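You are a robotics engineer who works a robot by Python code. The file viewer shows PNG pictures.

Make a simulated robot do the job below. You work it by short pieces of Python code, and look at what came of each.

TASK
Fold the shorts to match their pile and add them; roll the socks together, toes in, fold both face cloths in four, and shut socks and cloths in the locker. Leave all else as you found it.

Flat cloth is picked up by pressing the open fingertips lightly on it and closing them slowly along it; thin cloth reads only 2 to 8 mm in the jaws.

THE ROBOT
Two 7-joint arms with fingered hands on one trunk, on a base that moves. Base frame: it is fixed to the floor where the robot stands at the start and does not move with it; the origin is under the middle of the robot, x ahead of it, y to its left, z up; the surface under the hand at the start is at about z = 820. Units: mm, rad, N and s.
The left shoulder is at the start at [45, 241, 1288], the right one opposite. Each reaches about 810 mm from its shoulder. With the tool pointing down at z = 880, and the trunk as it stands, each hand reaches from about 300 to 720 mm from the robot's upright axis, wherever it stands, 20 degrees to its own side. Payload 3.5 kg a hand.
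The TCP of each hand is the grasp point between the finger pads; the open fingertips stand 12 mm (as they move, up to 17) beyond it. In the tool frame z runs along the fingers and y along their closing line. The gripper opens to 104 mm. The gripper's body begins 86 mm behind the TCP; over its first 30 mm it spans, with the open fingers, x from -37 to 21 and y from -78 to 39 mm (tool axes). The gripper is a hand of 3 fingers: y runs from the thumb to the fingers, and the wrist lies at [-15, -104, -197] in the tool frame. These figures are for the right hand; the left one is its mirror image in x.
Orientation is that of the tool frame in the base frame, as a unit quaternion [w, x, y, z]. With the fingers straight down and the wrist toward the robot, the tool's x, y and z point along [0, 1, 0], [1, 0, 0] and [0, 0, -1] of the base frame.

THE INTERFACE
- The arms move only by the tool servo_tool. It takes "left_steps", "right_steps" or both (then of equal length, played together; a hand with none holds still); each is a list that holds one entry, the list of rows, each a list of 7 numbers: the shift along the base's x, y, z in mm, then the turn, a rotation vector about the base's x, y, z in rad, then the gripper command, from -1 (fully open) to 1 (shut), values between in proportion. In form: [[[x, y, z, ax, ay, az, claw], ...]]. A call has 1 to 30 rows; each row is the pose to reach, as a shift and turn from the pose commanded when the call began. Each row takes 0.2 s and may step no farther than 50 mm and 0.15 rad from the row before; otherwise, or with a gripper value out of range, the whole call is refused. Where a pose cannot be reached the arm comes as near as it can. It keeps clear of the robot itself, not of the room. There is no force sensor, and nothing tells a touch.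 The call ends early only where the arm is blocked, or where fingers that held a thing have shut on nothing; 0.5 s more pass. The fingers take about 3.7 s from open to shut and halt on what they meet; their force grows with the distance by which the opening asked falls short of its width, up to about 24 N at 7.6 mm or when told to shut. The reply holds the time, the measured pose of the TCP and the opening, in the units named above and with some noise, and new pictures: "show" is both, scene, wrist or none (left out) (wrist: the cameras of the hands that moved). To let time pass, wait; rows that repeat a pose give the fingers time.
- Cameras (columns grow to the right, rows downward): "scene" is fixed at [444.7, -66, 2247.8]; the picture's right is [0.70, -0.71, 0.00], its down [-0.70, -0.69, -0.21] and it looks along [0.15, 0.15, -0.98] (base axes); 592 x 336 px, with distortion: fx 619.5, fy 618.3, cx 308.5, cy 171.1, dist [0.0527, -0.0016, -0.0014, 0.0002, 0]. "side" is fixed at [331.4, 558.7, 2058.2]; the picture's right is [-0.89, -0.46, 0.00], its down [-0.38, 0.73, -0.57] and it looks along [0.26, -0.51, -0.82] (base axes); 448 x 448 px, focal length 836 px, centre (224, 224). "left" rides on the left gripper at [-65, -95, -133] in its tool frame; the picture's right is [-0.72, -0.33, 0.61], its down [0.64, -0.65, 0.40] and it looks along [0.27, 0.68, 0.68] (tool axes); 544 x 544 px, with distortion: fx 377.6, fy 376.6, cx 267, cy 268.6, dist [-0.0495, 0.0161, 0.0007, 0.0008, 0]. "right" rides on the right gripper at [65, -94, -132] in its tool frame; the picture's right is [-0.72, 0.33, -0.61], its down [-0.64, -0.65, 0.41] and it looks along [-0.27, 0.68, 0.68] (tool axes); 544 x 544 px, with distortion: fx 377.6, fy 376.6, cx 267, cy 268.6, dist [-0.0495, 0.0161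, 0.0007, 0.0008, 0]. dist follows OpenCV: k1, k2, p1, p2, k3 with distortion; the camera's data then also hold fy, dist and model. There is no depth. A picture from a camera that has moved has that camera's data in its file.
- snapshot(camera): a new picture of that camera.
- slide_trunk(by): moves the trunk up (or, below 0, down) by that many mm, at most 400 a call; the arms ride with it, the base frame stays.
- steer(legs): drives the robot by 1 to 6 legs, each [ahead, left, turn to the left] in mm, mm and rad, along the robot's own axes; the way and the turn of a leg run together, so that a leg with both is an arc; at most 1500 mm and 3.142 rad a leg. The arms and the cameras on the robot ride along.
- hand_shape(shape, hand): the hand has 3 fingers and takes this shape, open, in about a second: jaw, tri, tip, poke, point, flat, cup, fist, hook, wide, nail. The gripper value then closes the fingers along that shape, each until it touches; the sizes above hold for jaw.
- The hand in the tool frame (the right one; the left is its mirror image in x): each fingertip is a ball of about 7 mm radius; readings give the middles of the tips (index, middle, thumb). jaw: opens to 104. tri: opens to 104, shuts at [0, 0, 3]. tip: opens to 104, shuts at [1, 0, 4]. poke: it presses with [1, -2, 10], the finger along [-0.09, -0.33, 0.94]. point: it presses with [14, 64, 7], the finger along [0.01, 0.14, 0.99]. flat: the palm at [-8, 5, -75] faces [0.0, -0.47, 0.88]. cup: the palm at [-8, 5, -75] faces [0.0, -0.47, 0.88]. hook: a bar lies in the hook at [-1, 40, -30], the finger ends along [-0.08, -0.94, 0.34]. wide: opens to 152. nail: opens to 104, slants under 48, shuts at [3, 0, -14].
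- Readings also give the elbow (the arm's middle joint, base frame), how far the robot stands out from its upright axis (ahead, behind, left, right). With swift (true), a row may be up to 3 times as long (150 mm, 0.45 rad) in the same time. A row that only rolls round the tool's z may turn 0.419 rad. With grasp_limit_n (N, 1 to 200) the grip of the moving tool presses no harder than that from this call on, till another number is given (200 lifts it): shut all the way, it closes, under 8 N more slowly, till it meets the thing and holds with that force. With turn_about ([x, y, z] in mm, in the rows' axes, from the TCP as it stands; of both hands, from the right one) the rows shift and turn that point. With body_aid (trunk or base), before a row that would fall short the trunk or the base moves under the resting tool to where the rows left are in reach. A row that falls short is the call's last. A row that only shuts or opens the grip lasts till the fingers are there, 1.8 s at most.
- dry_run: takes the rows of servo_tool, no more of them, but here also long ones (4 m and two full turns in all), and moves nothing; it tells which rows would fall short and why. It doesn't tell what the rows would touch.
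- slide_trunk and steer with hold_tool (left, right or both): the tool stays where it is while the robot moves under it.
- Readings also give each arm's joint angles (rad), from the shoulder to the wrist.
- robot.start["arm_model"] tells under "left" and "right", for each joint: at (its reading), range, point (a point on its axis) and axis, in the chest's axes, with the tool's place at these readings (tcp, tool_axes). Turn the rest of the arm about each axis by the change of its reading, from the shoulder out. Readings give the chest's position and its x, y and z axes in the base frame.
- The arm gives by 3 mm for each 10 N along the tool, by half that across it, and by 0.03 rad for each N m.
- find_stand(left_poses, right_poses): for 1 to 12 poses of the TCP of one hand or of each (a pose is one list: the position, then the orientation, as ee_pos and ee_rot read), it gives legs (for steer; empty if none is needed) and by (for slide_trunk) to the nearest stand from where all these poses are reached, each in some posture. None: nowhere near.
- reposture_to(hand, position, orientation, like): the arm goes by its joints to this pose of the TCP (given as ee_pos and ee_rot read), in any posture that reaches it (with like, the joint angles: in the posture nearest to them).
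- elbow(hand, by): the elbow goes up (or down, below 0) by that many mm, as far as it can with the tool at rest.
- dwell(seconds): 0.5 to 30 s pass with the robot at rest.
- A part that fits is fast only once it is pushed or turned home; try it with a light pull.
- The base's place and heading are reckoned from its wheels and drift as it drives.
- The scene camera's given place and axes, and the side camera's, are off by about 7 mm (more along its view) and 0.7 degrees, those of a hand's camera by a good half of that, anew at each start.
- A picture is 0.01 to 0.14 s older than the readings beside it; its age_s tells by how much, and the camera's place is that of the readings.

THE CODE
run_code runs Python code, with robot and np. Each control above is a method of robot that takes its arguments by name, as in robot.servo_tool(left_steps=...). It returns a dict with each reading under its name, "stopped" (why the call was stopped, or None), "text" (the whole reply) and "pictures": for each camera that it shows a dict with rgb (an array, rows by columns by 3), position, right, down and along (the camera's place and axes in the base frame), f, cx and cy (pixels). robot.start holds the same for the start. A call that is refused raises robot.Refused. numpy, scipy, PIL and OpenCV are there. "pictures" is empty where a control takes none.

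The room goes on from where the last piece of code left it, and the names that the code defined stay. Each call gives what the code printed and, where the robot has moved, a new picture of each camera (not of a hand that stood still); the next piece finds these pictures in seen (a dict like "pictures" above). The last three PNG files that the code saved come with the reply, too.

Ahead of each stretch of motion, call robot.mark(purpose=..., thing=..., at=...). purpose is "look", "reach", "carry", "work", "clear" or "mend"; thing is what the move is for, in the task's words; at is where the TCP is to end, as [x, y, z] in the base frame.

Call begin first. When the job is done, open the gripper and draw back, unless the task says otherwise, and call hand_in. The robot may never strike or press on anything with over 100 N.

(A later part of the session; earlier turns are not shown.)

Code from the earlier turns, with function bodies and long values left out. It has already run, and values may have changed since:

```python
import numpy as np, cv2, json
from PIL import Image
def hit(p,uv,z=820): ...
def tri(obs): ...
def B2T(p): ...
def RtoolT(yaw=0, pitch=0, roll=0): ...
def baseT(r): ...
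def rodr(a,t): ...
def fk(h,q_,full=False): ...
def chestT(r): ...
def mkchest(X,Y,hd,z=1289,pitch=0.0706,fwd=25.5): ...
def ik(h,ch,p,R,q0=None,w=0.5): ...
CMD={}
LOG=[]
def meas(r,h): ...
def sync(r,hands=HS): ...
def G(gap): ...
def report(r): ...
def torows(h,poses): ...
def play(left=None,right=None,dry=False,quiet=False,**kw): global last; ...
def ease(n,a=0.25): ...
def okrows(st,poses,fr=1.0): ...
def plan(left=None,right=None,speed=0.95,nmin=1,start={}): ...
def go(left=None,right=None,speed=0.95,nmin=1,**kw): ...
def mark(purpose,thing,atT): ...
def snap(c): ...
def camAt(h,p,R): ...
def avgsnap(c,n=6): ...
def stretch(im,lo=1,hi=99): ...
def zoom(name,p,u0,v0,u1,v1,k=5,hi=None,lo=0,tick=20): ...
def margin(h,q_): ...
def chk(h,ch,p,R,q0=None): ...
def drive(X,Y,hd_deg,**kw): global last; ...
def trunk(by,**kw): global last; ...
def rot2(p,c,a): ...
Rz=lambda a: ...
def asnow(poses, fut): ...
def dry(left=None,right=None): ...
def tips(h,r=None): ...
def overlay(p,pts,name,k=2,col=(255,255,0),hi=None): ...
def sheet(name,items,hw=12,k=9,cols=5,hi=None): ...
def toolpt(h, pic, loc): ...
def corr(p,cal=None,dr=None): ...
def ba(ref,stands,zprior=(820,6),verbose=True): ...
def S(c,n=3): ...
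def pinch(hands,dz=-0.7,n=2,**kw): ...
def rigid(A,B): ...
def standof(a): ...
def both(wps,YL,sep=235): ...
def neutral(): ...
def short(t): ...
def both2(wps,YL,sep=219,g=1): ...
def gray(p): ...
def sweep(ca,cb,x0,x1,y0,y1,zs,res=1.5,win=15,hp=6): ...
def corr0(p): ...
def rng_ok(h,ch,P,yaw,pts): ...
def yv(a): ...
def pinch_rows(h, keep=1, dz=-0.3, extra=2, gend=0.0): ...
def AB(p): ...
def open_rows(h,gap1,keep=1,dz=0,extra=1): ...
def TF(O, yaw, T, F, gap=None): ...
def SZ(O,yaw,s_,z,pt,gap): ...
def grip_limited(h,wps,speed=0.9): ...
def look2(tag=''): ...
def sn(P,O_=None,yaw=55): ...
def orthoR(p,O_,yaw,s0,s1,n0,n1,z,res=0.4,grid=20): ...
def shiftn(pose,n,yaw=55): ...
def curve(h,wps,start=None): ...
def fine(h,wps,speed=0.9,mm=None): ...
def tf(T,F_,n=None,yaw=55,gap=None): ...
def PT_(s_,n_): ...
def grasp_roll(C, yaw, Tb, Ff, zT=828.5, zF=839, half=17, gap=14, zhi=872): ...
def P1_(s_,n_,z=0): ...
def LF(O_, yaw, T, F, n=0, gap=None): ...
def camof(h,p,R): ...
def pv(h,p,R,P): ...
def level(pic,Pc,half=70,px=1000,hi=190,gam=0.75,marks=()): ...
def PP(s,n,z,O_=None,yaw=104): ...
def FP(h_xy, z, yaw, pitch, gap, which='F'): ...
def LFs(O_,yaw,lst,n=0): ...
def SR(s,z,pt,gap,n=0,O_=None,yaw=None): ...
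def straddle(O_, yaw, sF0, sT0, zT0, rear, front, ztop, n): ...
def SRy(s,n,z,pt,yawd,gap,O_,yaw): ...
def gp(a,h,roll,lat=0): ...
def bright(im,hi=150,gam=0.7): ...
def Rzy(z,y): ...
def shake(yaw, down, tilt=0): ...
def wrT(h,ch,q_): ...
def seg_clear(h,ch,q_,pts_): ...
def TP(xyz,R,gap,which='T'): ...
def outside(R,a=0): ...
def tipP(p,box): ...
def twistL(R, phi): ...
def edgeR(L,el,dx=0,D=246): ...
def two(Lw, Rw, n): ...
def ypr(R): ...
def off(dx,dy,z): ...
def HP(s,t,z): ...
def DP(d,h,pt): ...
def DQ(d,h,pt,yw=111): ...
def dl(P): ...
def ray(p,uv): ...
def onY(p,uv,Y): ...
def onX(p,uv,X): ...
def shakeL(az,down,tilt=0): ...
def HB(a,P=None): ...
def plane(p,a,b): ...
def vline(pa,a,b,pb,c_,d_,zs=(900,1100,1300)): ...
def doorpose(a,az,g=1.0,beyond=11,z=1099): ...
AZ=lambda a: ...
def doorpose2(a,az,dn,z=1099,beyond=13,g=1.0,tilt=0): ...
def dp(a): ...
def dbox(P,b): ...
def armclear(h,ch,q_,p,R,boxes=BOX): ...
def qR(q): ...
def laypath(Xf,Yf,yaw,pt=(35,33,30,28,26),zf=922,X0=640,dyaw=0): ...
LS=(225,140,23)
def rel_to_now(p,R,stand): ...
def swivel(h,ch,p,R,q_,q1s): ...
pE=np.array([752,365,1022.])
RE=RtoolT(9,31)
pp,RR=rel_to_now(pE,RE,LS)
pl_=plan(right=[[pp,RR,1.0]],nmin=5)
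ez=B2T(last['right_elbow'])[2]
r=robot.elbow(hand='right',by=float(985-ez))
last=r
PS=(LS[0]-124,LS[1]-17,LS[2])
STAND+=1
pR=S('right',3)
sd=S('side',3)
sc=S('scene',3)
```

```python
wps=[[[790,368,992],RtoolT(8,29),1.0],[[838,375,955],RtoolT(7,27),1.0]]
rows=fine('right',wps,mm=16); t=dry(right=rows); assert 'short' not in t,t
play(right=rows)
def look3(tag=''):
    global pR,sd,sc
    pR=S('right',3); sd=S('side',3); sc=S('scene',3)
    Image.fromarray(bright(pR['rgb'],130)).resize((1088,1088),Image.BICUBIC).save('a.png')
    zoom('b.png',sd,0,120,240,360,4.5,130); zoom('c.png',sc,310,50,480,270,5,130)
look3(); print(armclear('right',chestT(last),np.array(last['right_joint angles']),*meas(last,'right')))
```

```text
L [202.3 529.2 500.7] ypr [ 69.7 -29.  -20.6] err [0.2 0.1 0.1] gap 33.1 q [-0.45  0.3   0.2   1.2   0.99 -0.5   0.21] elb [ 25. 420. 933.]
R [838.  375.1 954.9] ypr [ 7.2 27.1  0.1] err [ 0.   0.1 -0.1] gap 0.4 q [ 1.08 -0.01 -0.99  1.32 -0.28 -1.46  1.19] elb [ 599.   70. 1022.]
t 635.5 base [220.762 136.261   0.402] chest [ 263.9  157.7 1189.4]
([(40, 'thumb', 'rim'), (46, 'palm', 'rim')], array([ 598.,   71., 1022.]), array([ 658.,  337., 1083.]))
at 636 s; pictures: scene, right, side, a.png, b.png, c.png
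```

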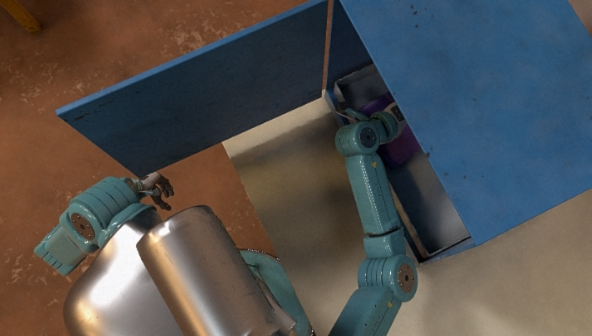

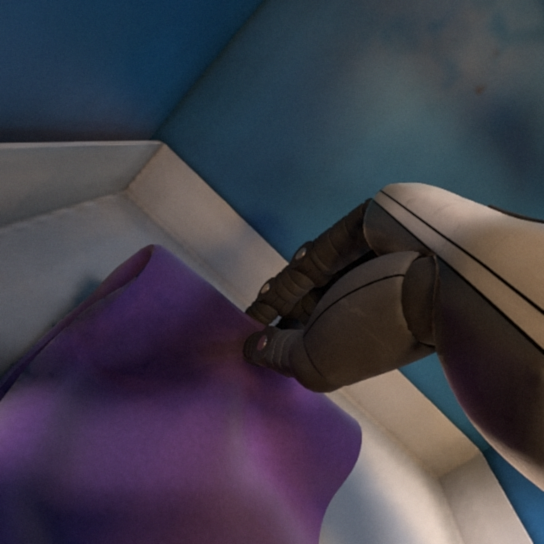

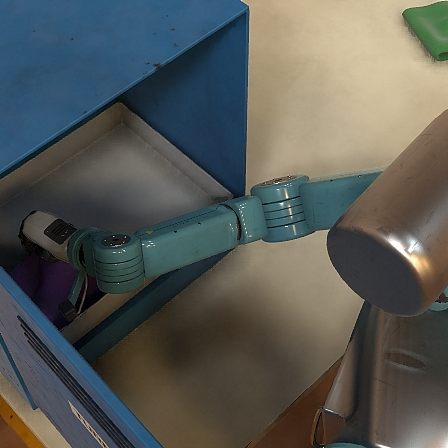

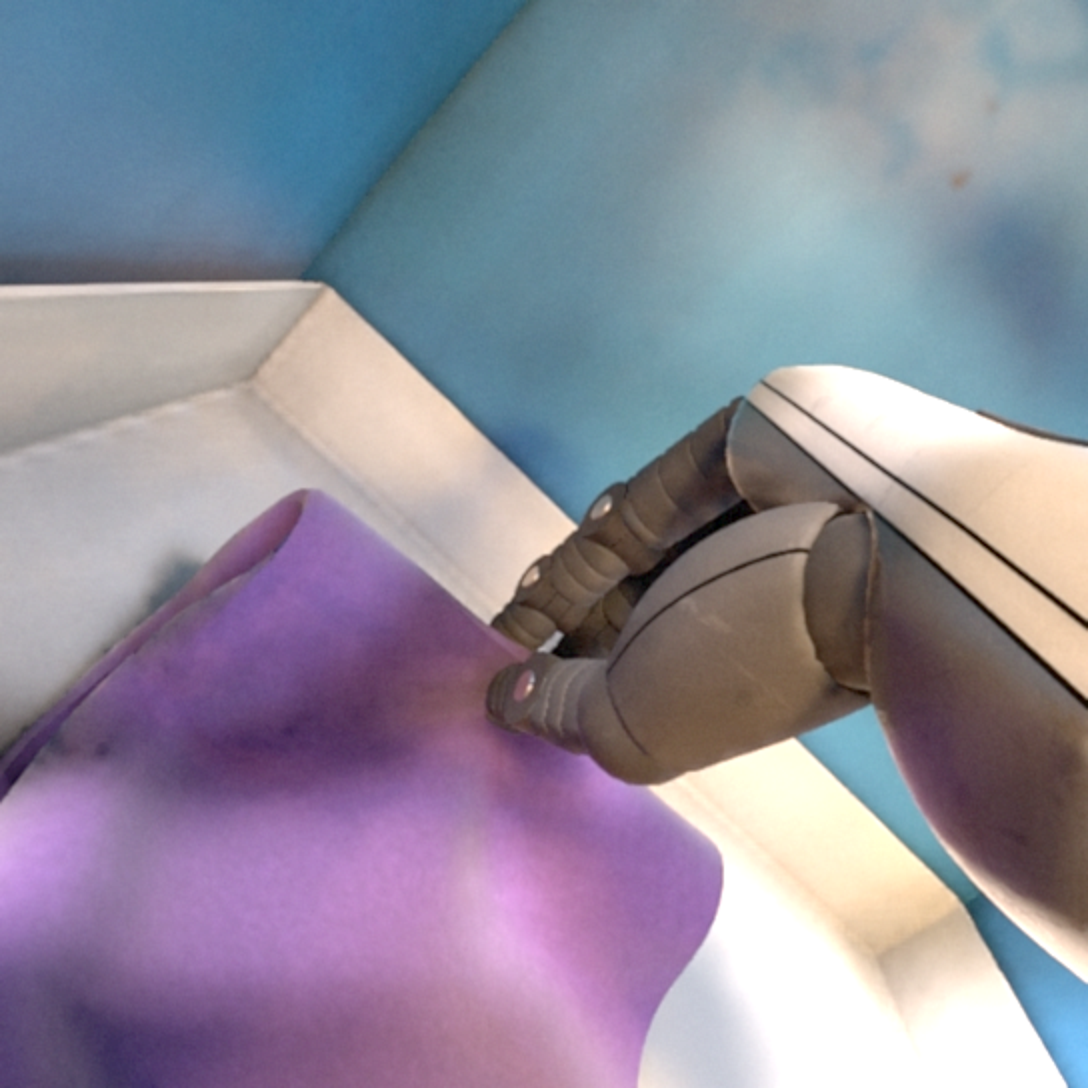

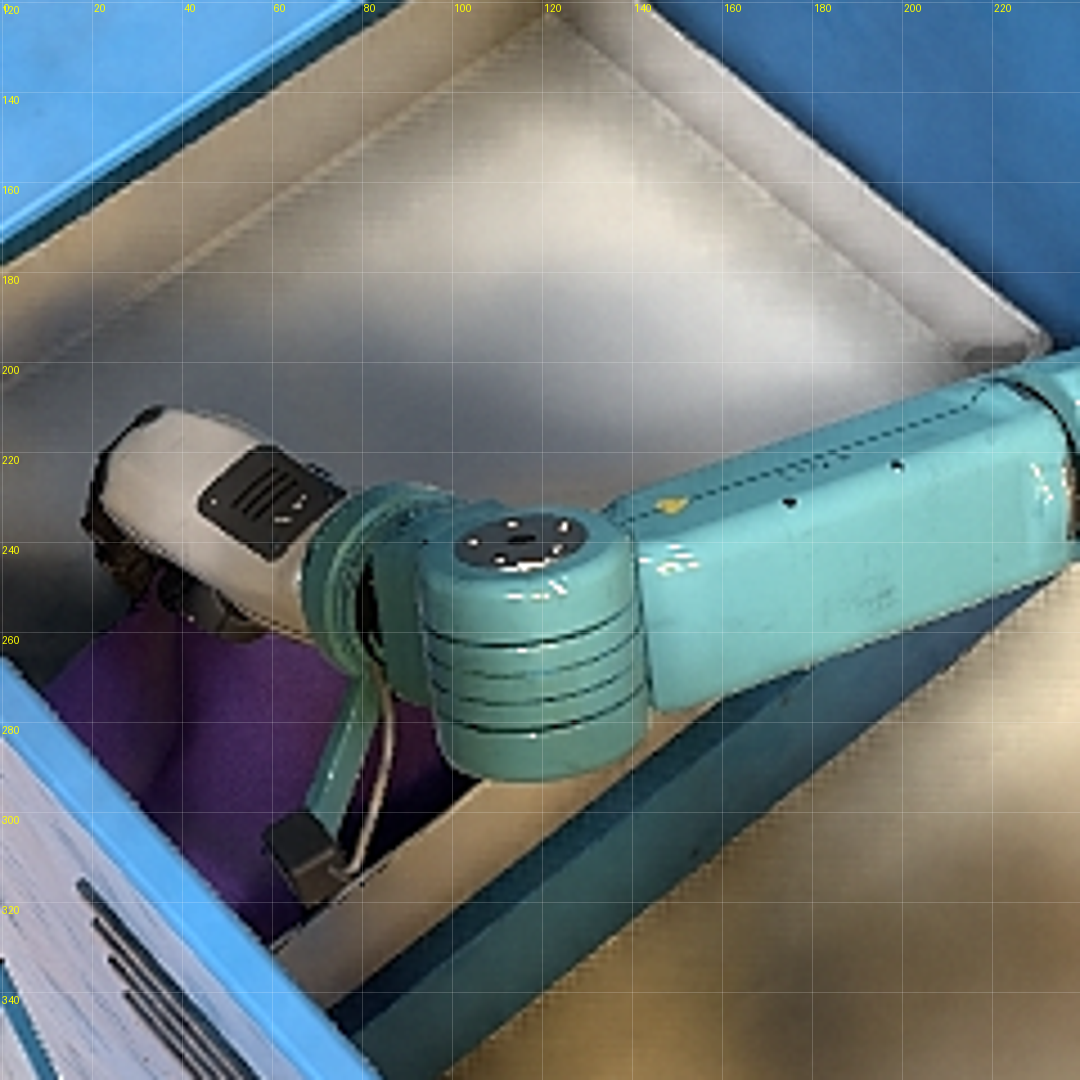

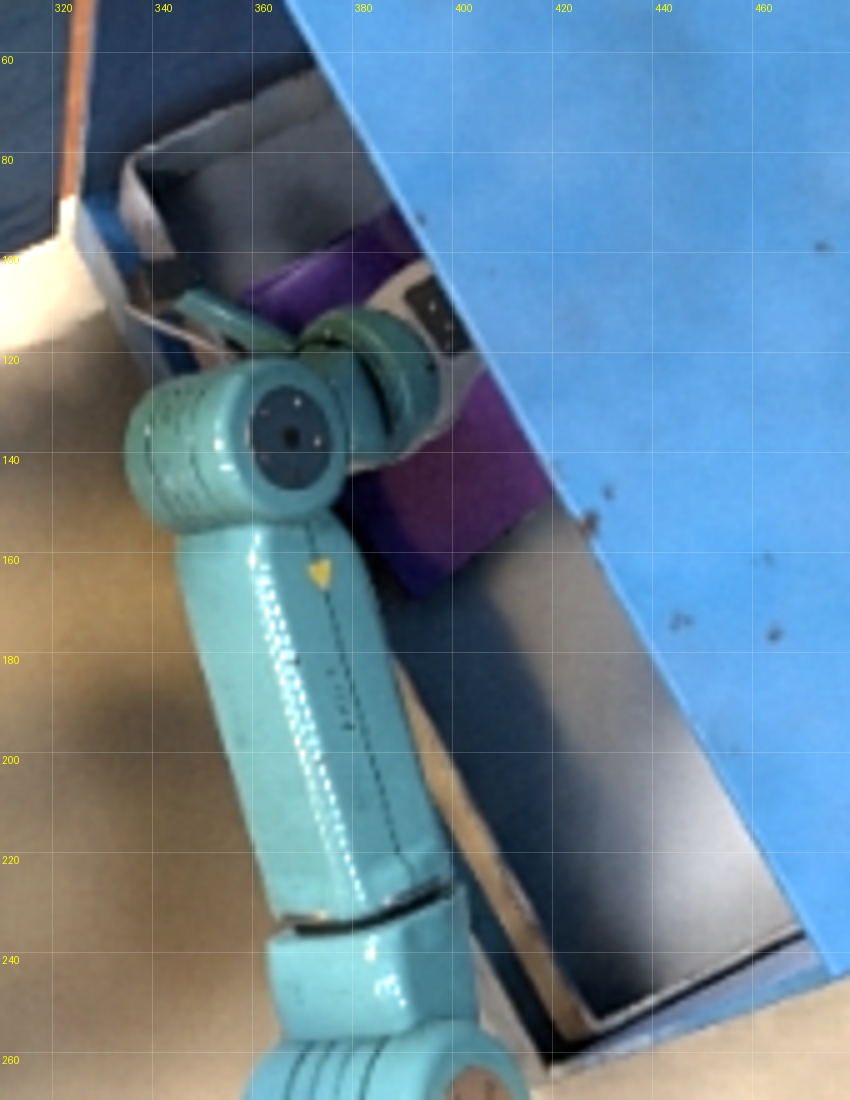

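```python
wps=[[[885,382,930],RtoolT(6,27),1.0],[[938,389,921],RtoolT(6,28),1.0]]
rows=fine('right',wps,mm=16); t=dry(right=rows); assert 'short' not in t,t
play(right=rows)
look3(); print(armclear('right',chestT(last),np.array(last['right_joint angles']),*meas(last,'right'))); print(tips('right').round(1))
```

```text
L [202.4 529.2 500.6] ypr [ 69.7 -29.  -20.6] err [0.3 0.1 0. ] gap 33.1 q [-0.45  0.3   0.2   1.21  0.99 -0.5   0.21] elb [ 24. 419. 933.]
R [937.  389.2 922. ] ypr [ 6.1 27.8 -0.1] err [-1.   0.2  1. ] gap 0.4 q [ 1.4  -0.16 -1.38  0.53  0.07 -0.98  1.45] elb [ 605.  125. 1100.]
t 637.5 base [220.762 136.261   0.402] chest [ 263.8  157.8 1188.6]
([(50, 'up', 'Rwall'), (52, 'cam', 'rim')], array([ 605.,  125., 1100.]), array([ 755.,  355., 1047.]))
[[946.3 395.9 921.3]
 [947.8 378.9 922.2]
 [933.3 387.8 917.8]]
at 638 s; pictures: scene, right, side, a.png, b.png, c.png
```

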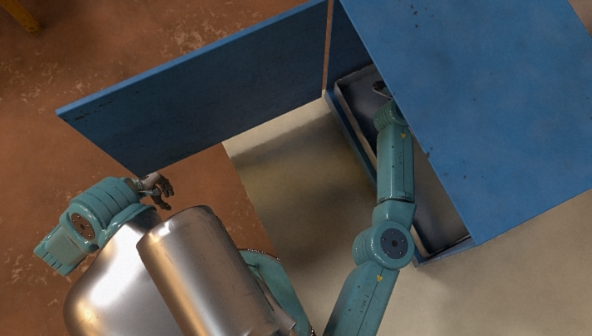

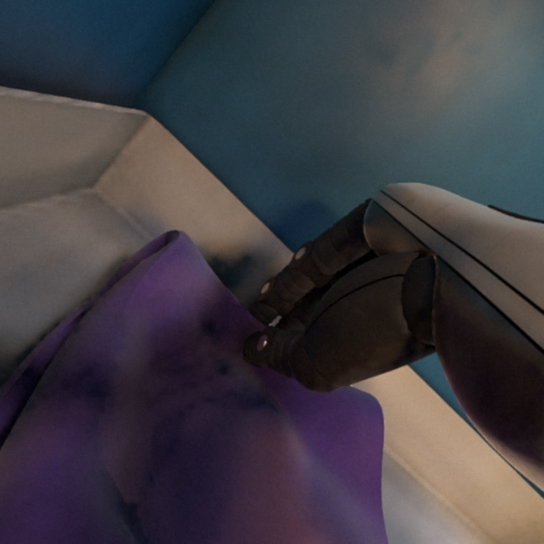

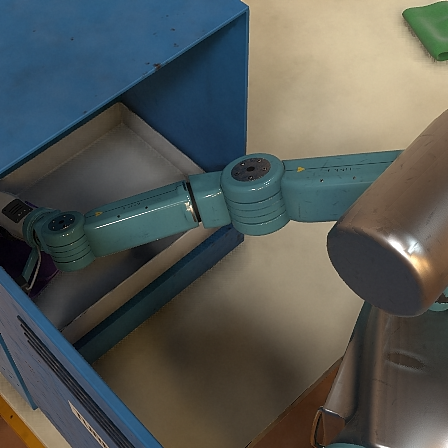

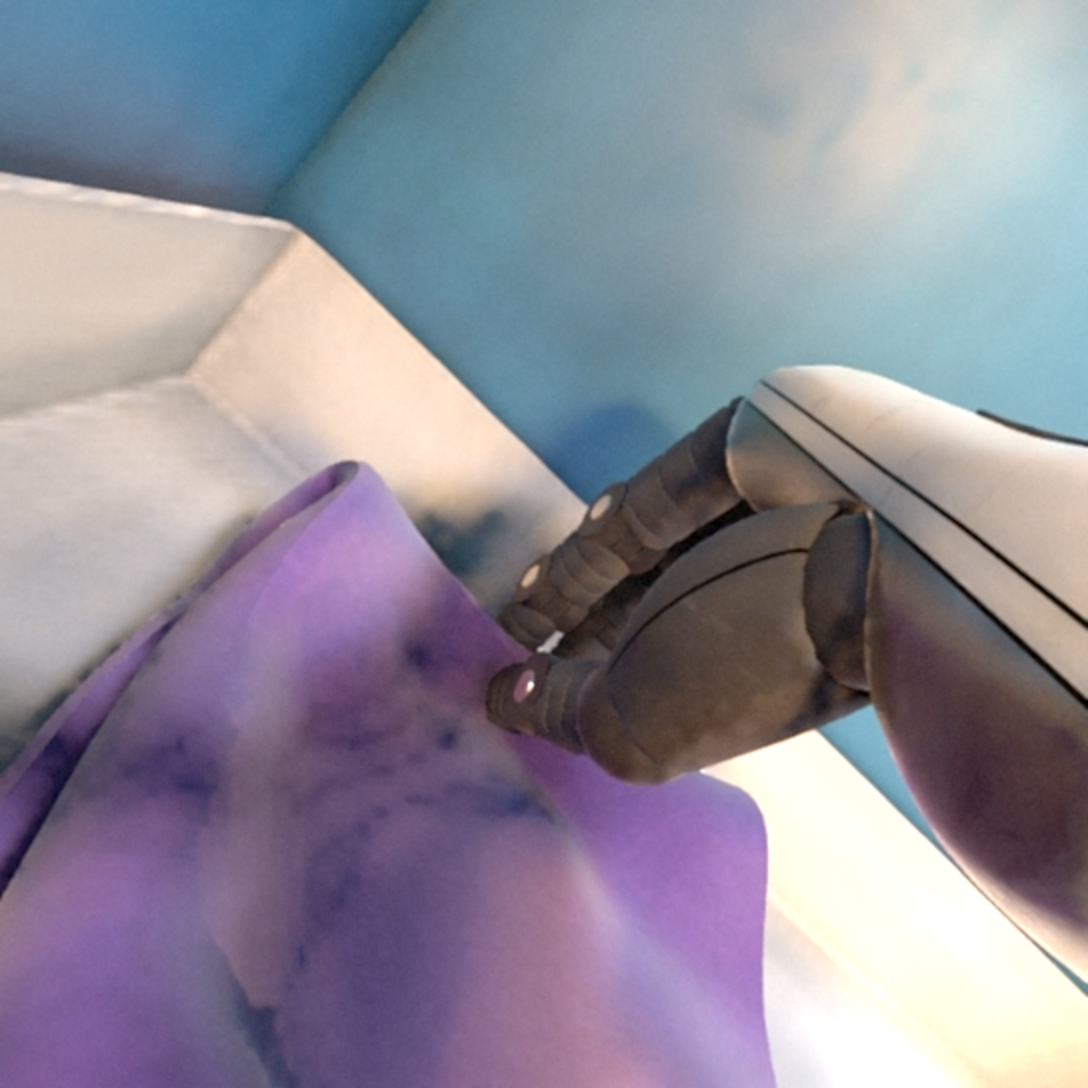

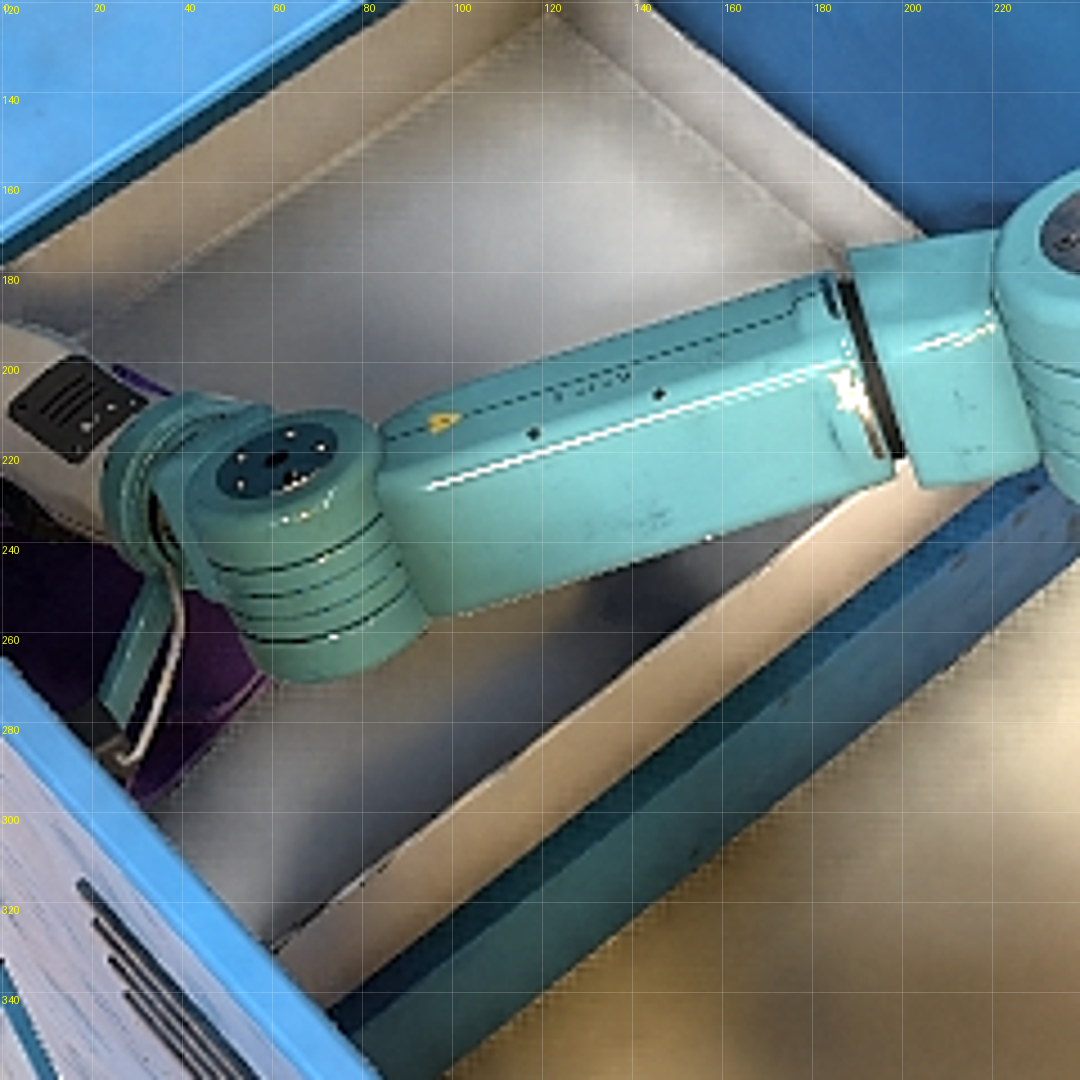

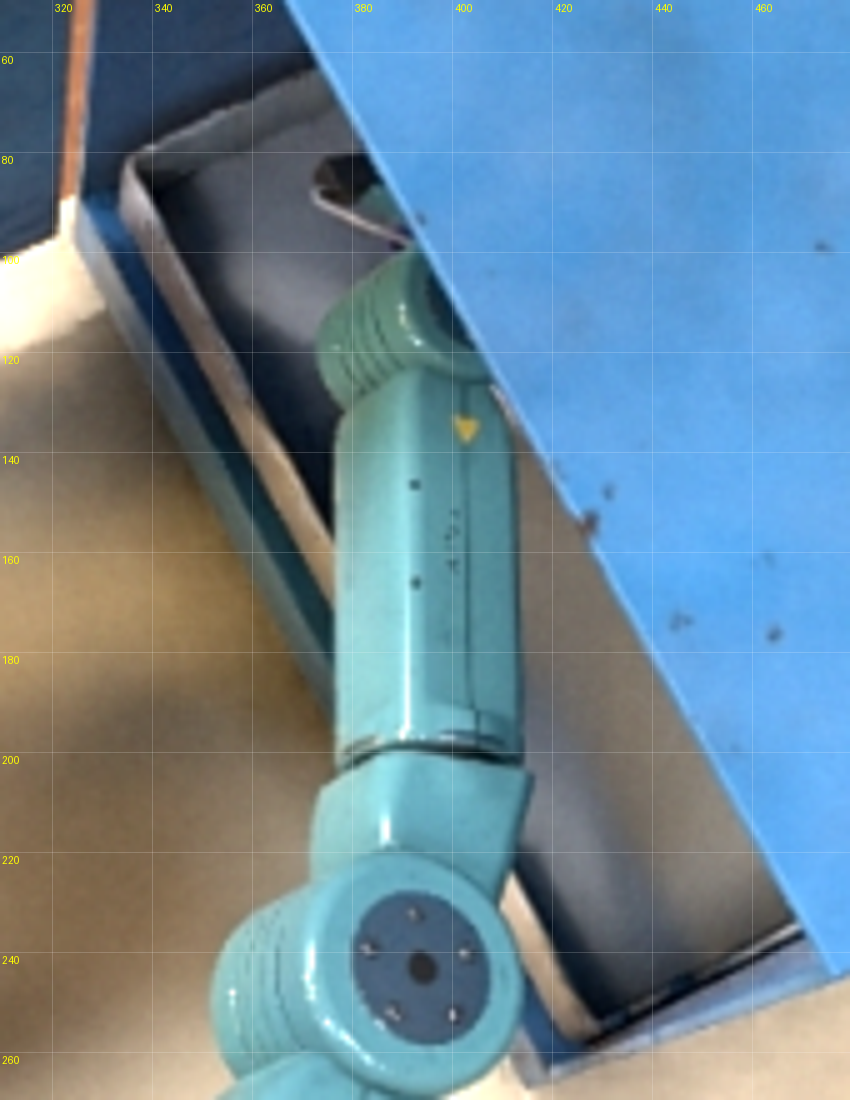

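```python
mark('clear','purple face cloth',[915,386,965])
rows=open_rows('right',22,keep=-0.4,dz=8,extra=2)
st=list(rows[-1])
r2=plan(right=[[st[0]+[-6,-1,18],None,None],[st[0]+[-22,-3,36],RtoolT(6,26),None]],start={'right':st},nmin=4)['right']
t=dry(right=rows+r2); assert 'short' not in t,t
play(right=rows+r2)
look3(); print(armclear('right',chestT(last),np.array(last['right_joint angles']),*meas(last,'right')))
```

```text
L [202.4 529.3 500.8] ypr [ 69.7 -29.  -20.6] err [0.3 0.2 0.2] gap 33.1 q [-0.45  0.3   0.2   1.21  0.99 -0.5   0.21] elb [ 24. 419. 933.]
R [920.4 385.8 965.3] ypr [ 6.  26.1  0.1] err [ 0.  -0.6  0.3] gap 24.2 q [ 1.48 -0.03 -1.43  0.83  0.21 -1.18  1.42] elb [ 631.   96. 1119.]
t 640.3 base [220.762 136.261   0.402] chest [ 264.1  157.8 1188.7]
([(15, 'up', 'Rwall'), (26, 'fore', 'Rwall')], array([ 631.,   96., 1119.]), array([ 742.,  352., 1096.]))
at 640 s; pictures: scene, right, side, a.png, b.png, c.png
```

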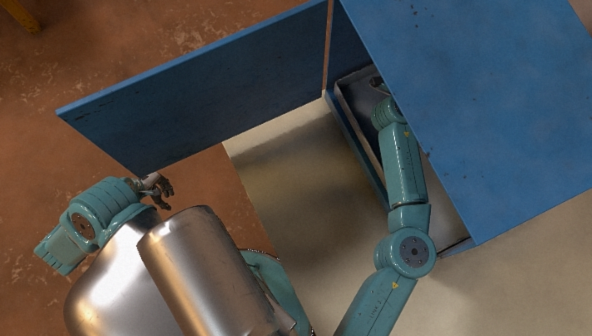

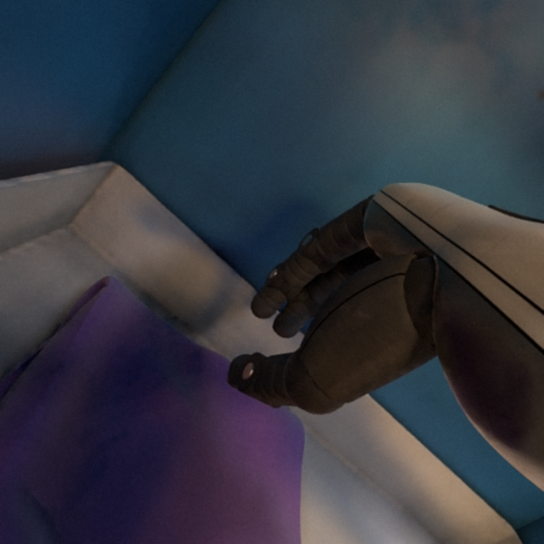

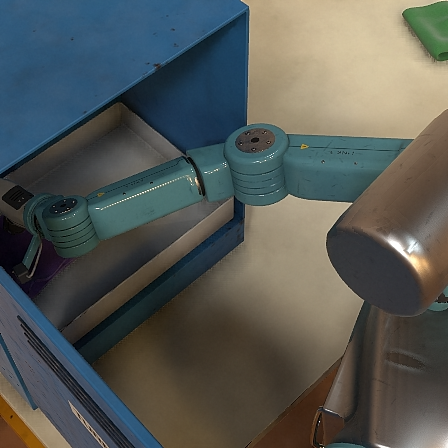

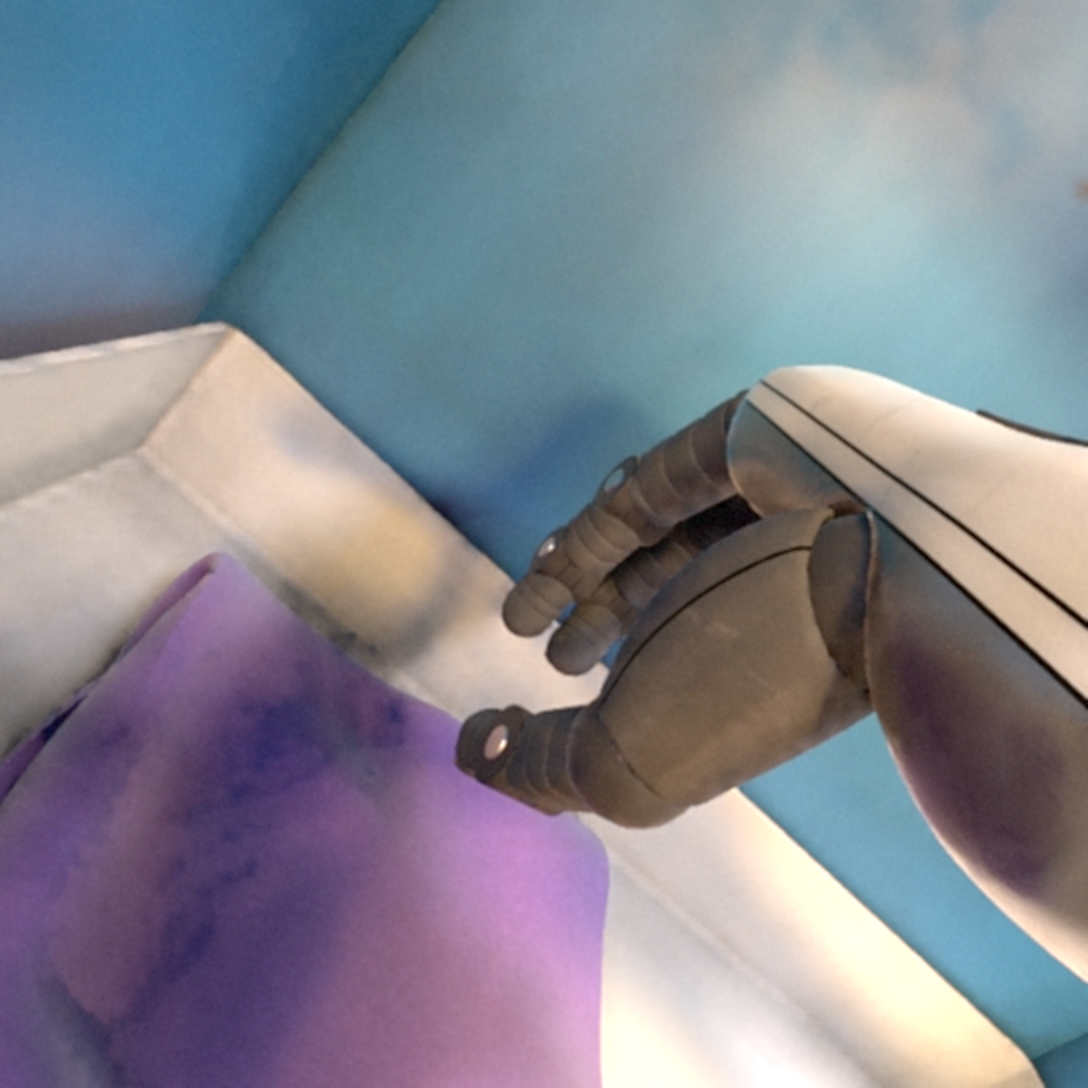

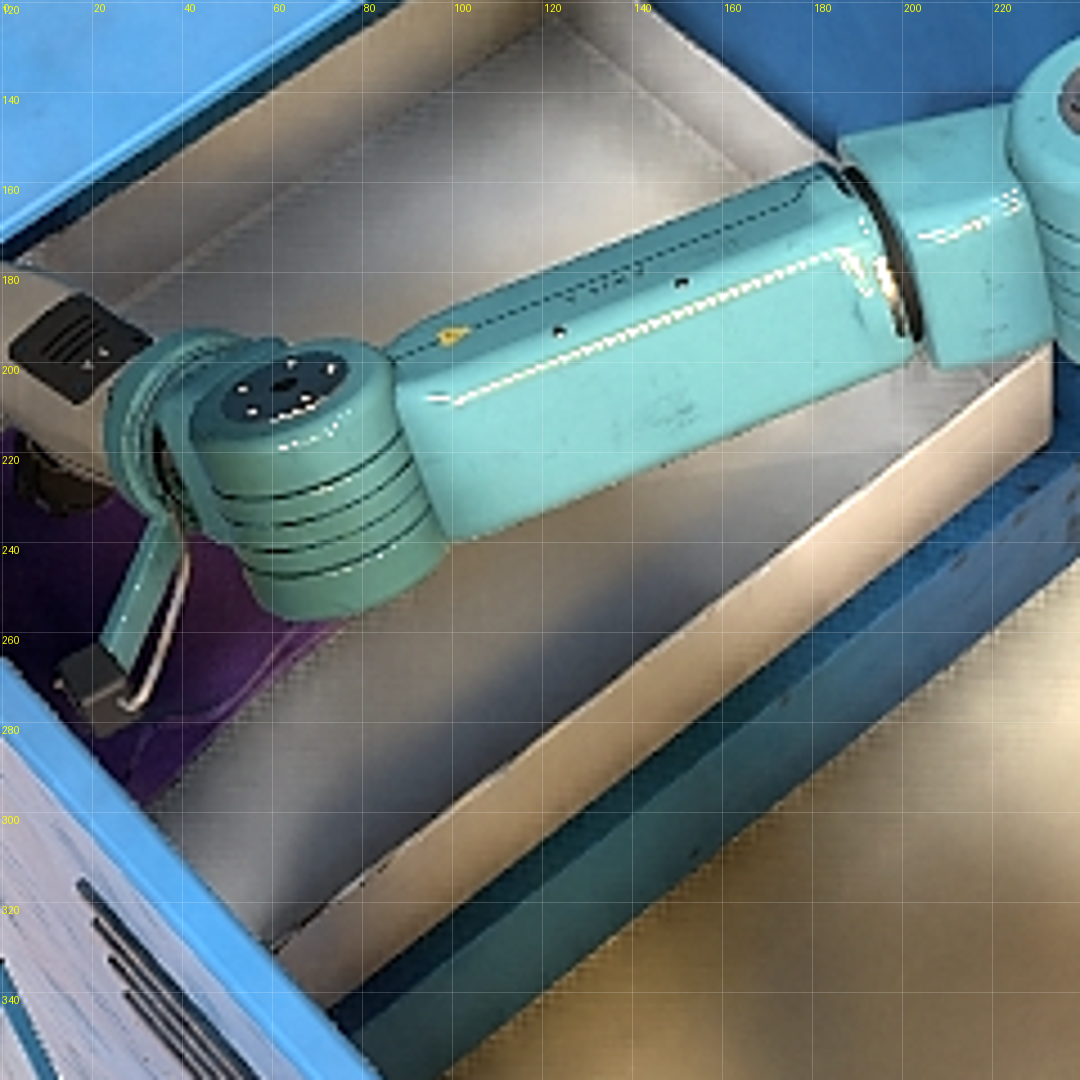

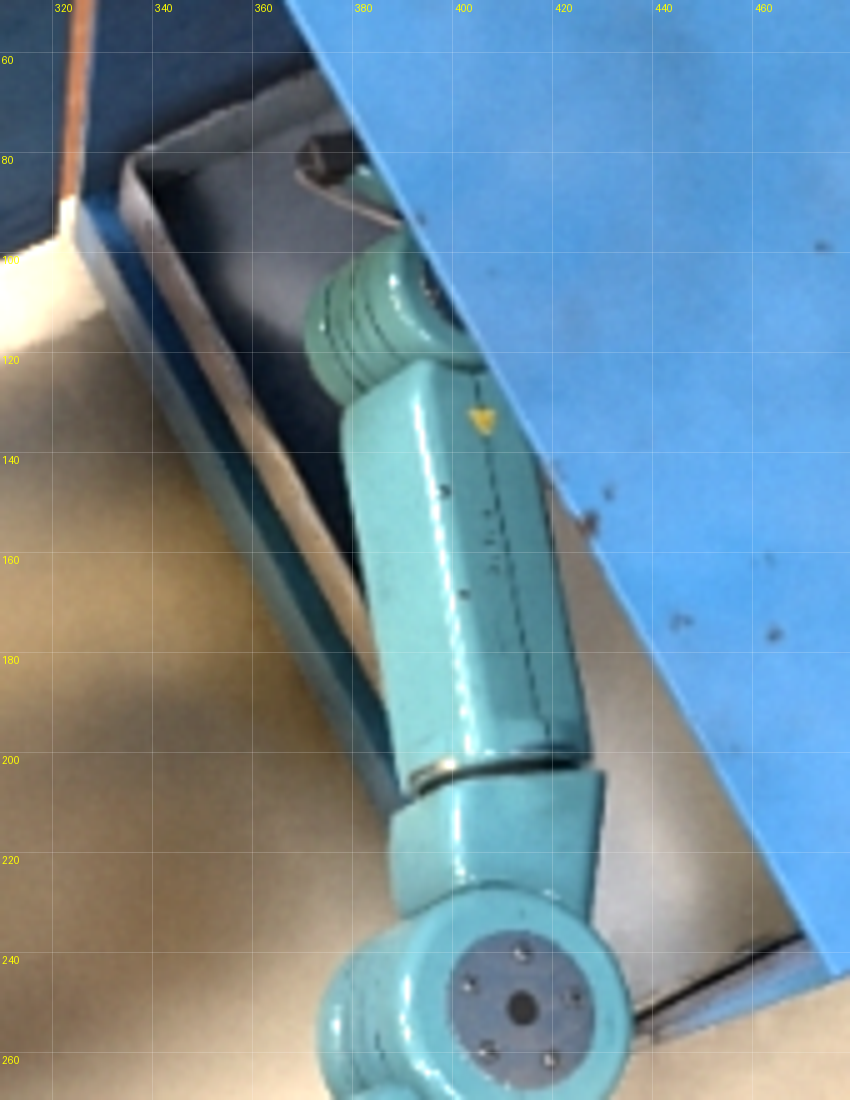

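```python
mark('clear','purple face cloth',[790,380,965])
drive(92,130,23); STAND+=1
look3()
```

```text
leg [-120.96    44.583   -0.001]
L [ 77.1 523.3 500.9] ypr [ 69.7 -29.  -20.6] err [0. 0. 0.] gap 33.1 q [-0.45  0.3   0.2   1.21  0.99 -0.5   0.21] elb [-102.  414.  933.]
R [794.8 380.5 965.8] ypr [ 6.1 26.1  0.1] err [0. 0. 0.] gap 24.2 q [ 1.48 -0.03 -1.43  0.83  0.21 -1.18  1.42] elb [ 507.   91. 1119.]
t 641.8 base [ 89.147 131.155   0.409] chest [ 138.7  151.8 1188.8]
at 642 s; pictures: scene, right, left, side, a.png, b.png, c.png
```

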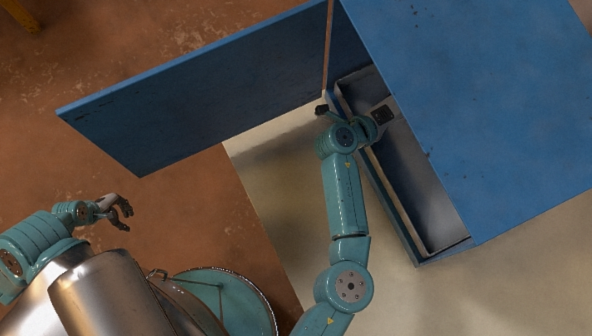

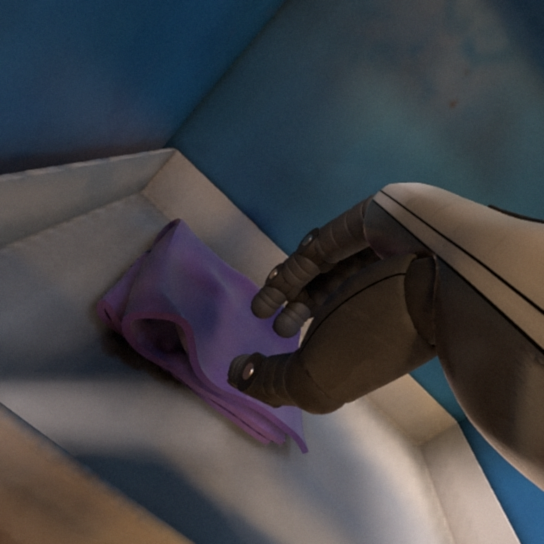

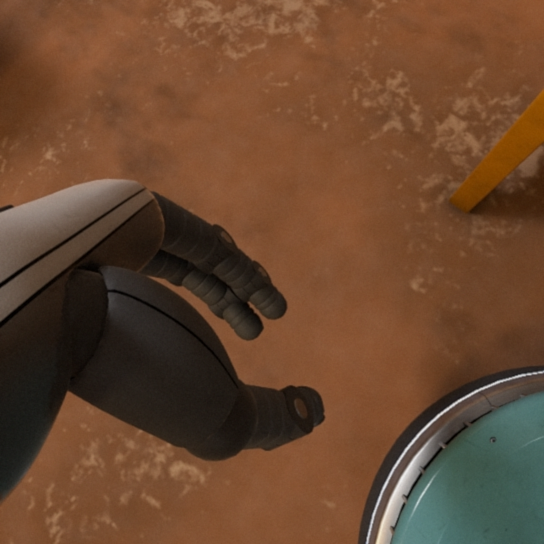

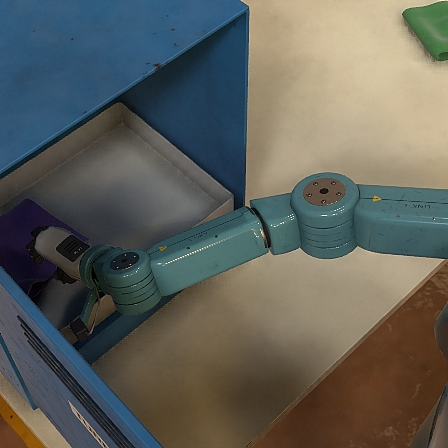

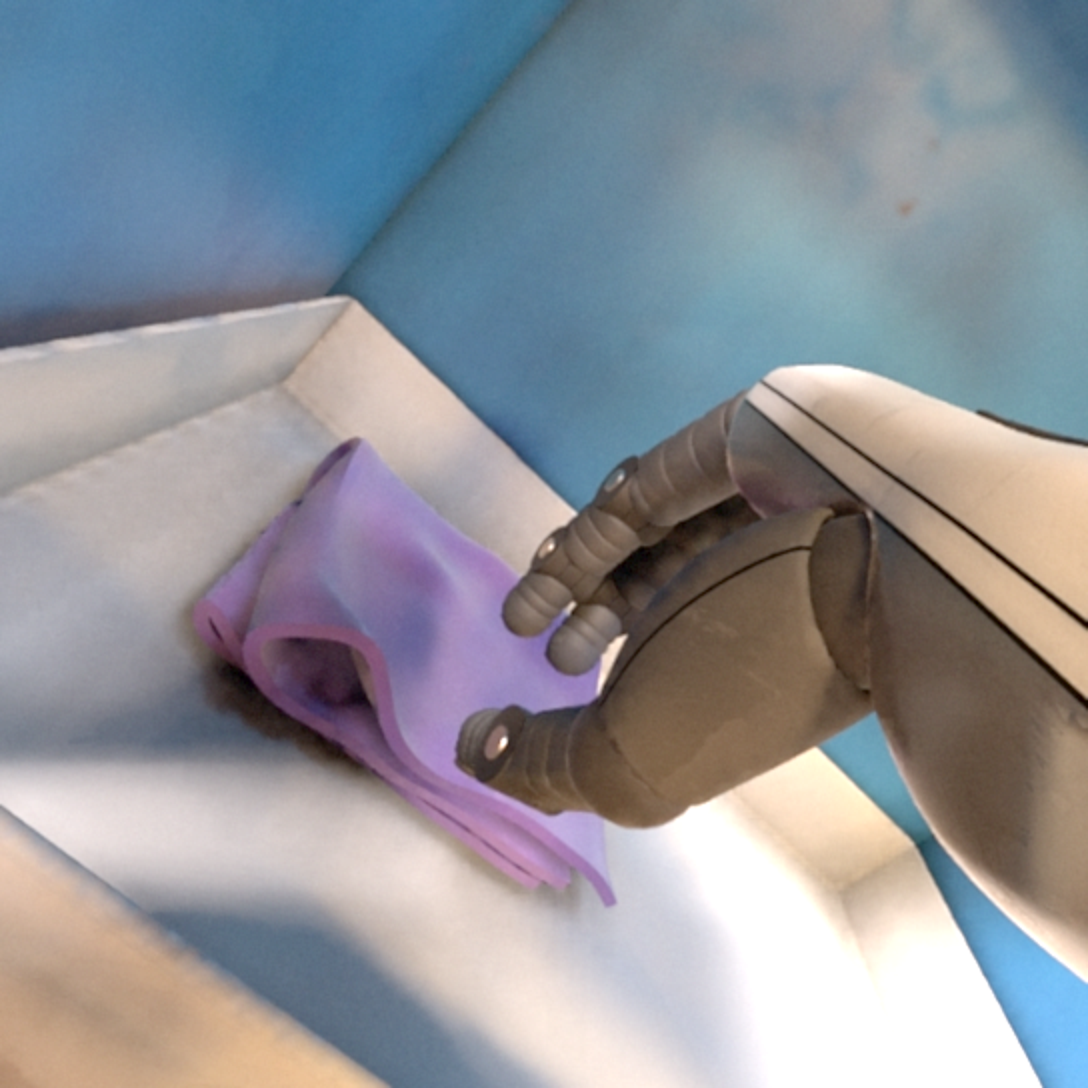

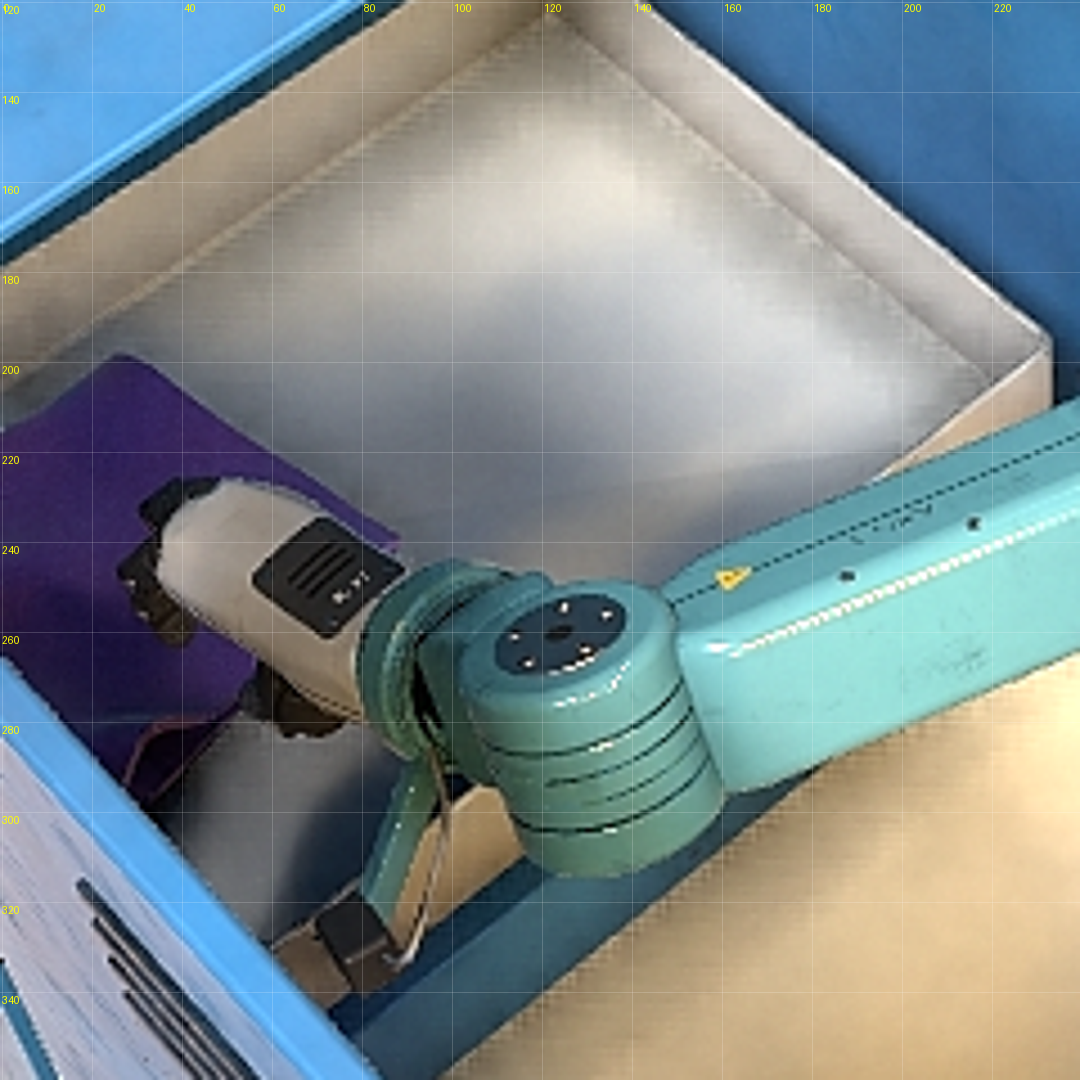

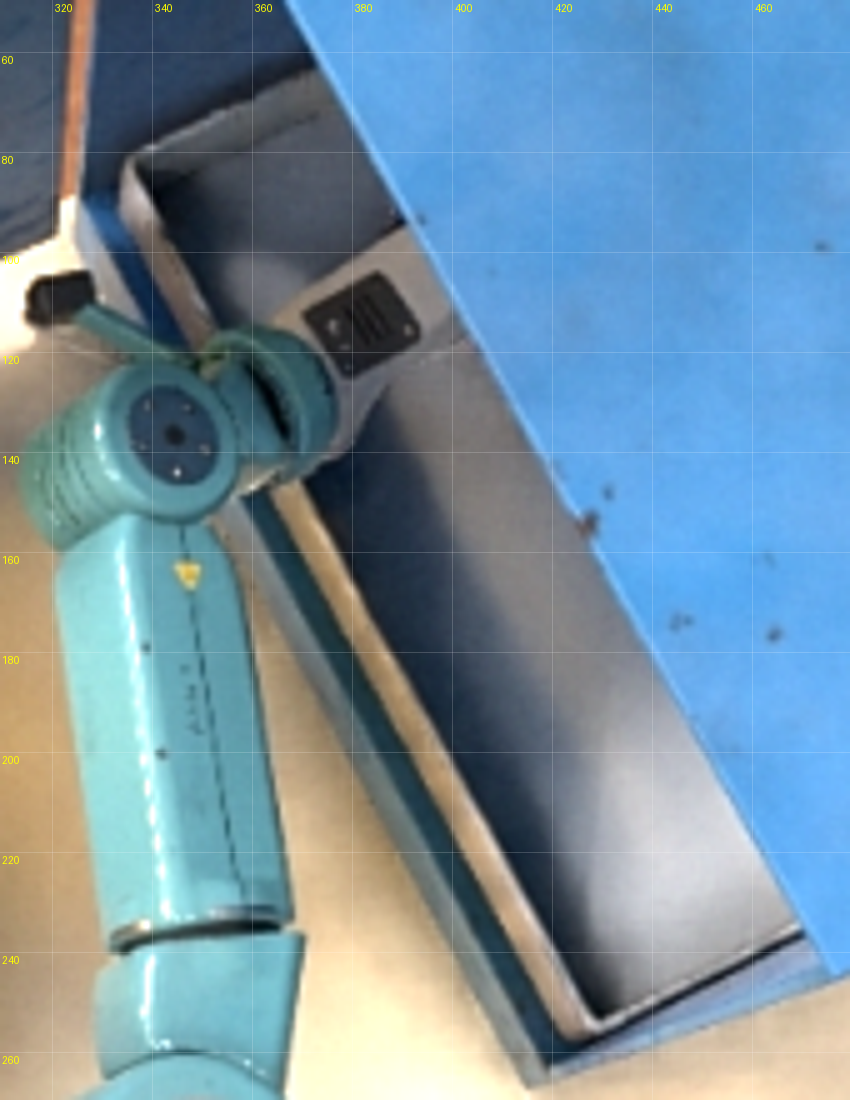

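```python
pP1=pR
for n,uv,z in [('FL bottom',(100,316),902),('FL top',(100,302),912),('FR bottom',(265,444),900),('FR 2',(282,444),903),('FR top',(305,452),900),('BL',(178,219),918),('back mid',(250,282),915),('BR',(299,335),915)]:
    print(n,hit(pR,uv,z).round())
Xf=hit(pR,(160,372),900)[0]; print('front X',Xf)
for n,uv in [('loop top',(172,314)),('loop left',(123,325)),('loop bottom',(150,356)),('loop right',(193,340))]:
    print(n,[onX(pR,uv,Xf+d).round() for d in (0,10)])
zoom('a.png',pR,80,200,330,470,4,95); 
print('tray floor BL',hit(pR,(141,193),898).round(),'BR',hit(pR,(419,447),898).round())
```

```text
FL bottom [817. 443. 902.]
FL top [813. 447. 912.]
FR bottom [826. 318. 900.]
FR 2 [832. 306. 903.]
FR top [846. 282. 900.]
BL [956. 459. 918.]
back mid [971. 373. 915.]
BR [957. 307. 915.]
front X 815.599884564902
loop top [array([816., 416., 933.]), array([826., 415., 927.])]
loop left [array([816., 431., 908.]), array([826., 431., 900.])]
loop bottom [array([816., 408., 904.]), array([826., 407., 896.])]
loop right [array([816., 399., 930.]), array([826., 397., 923.])]
tray floor BL [990. 504. 898.] BR [996.  92. 898.]
at 642 s; pictures: a.png
```

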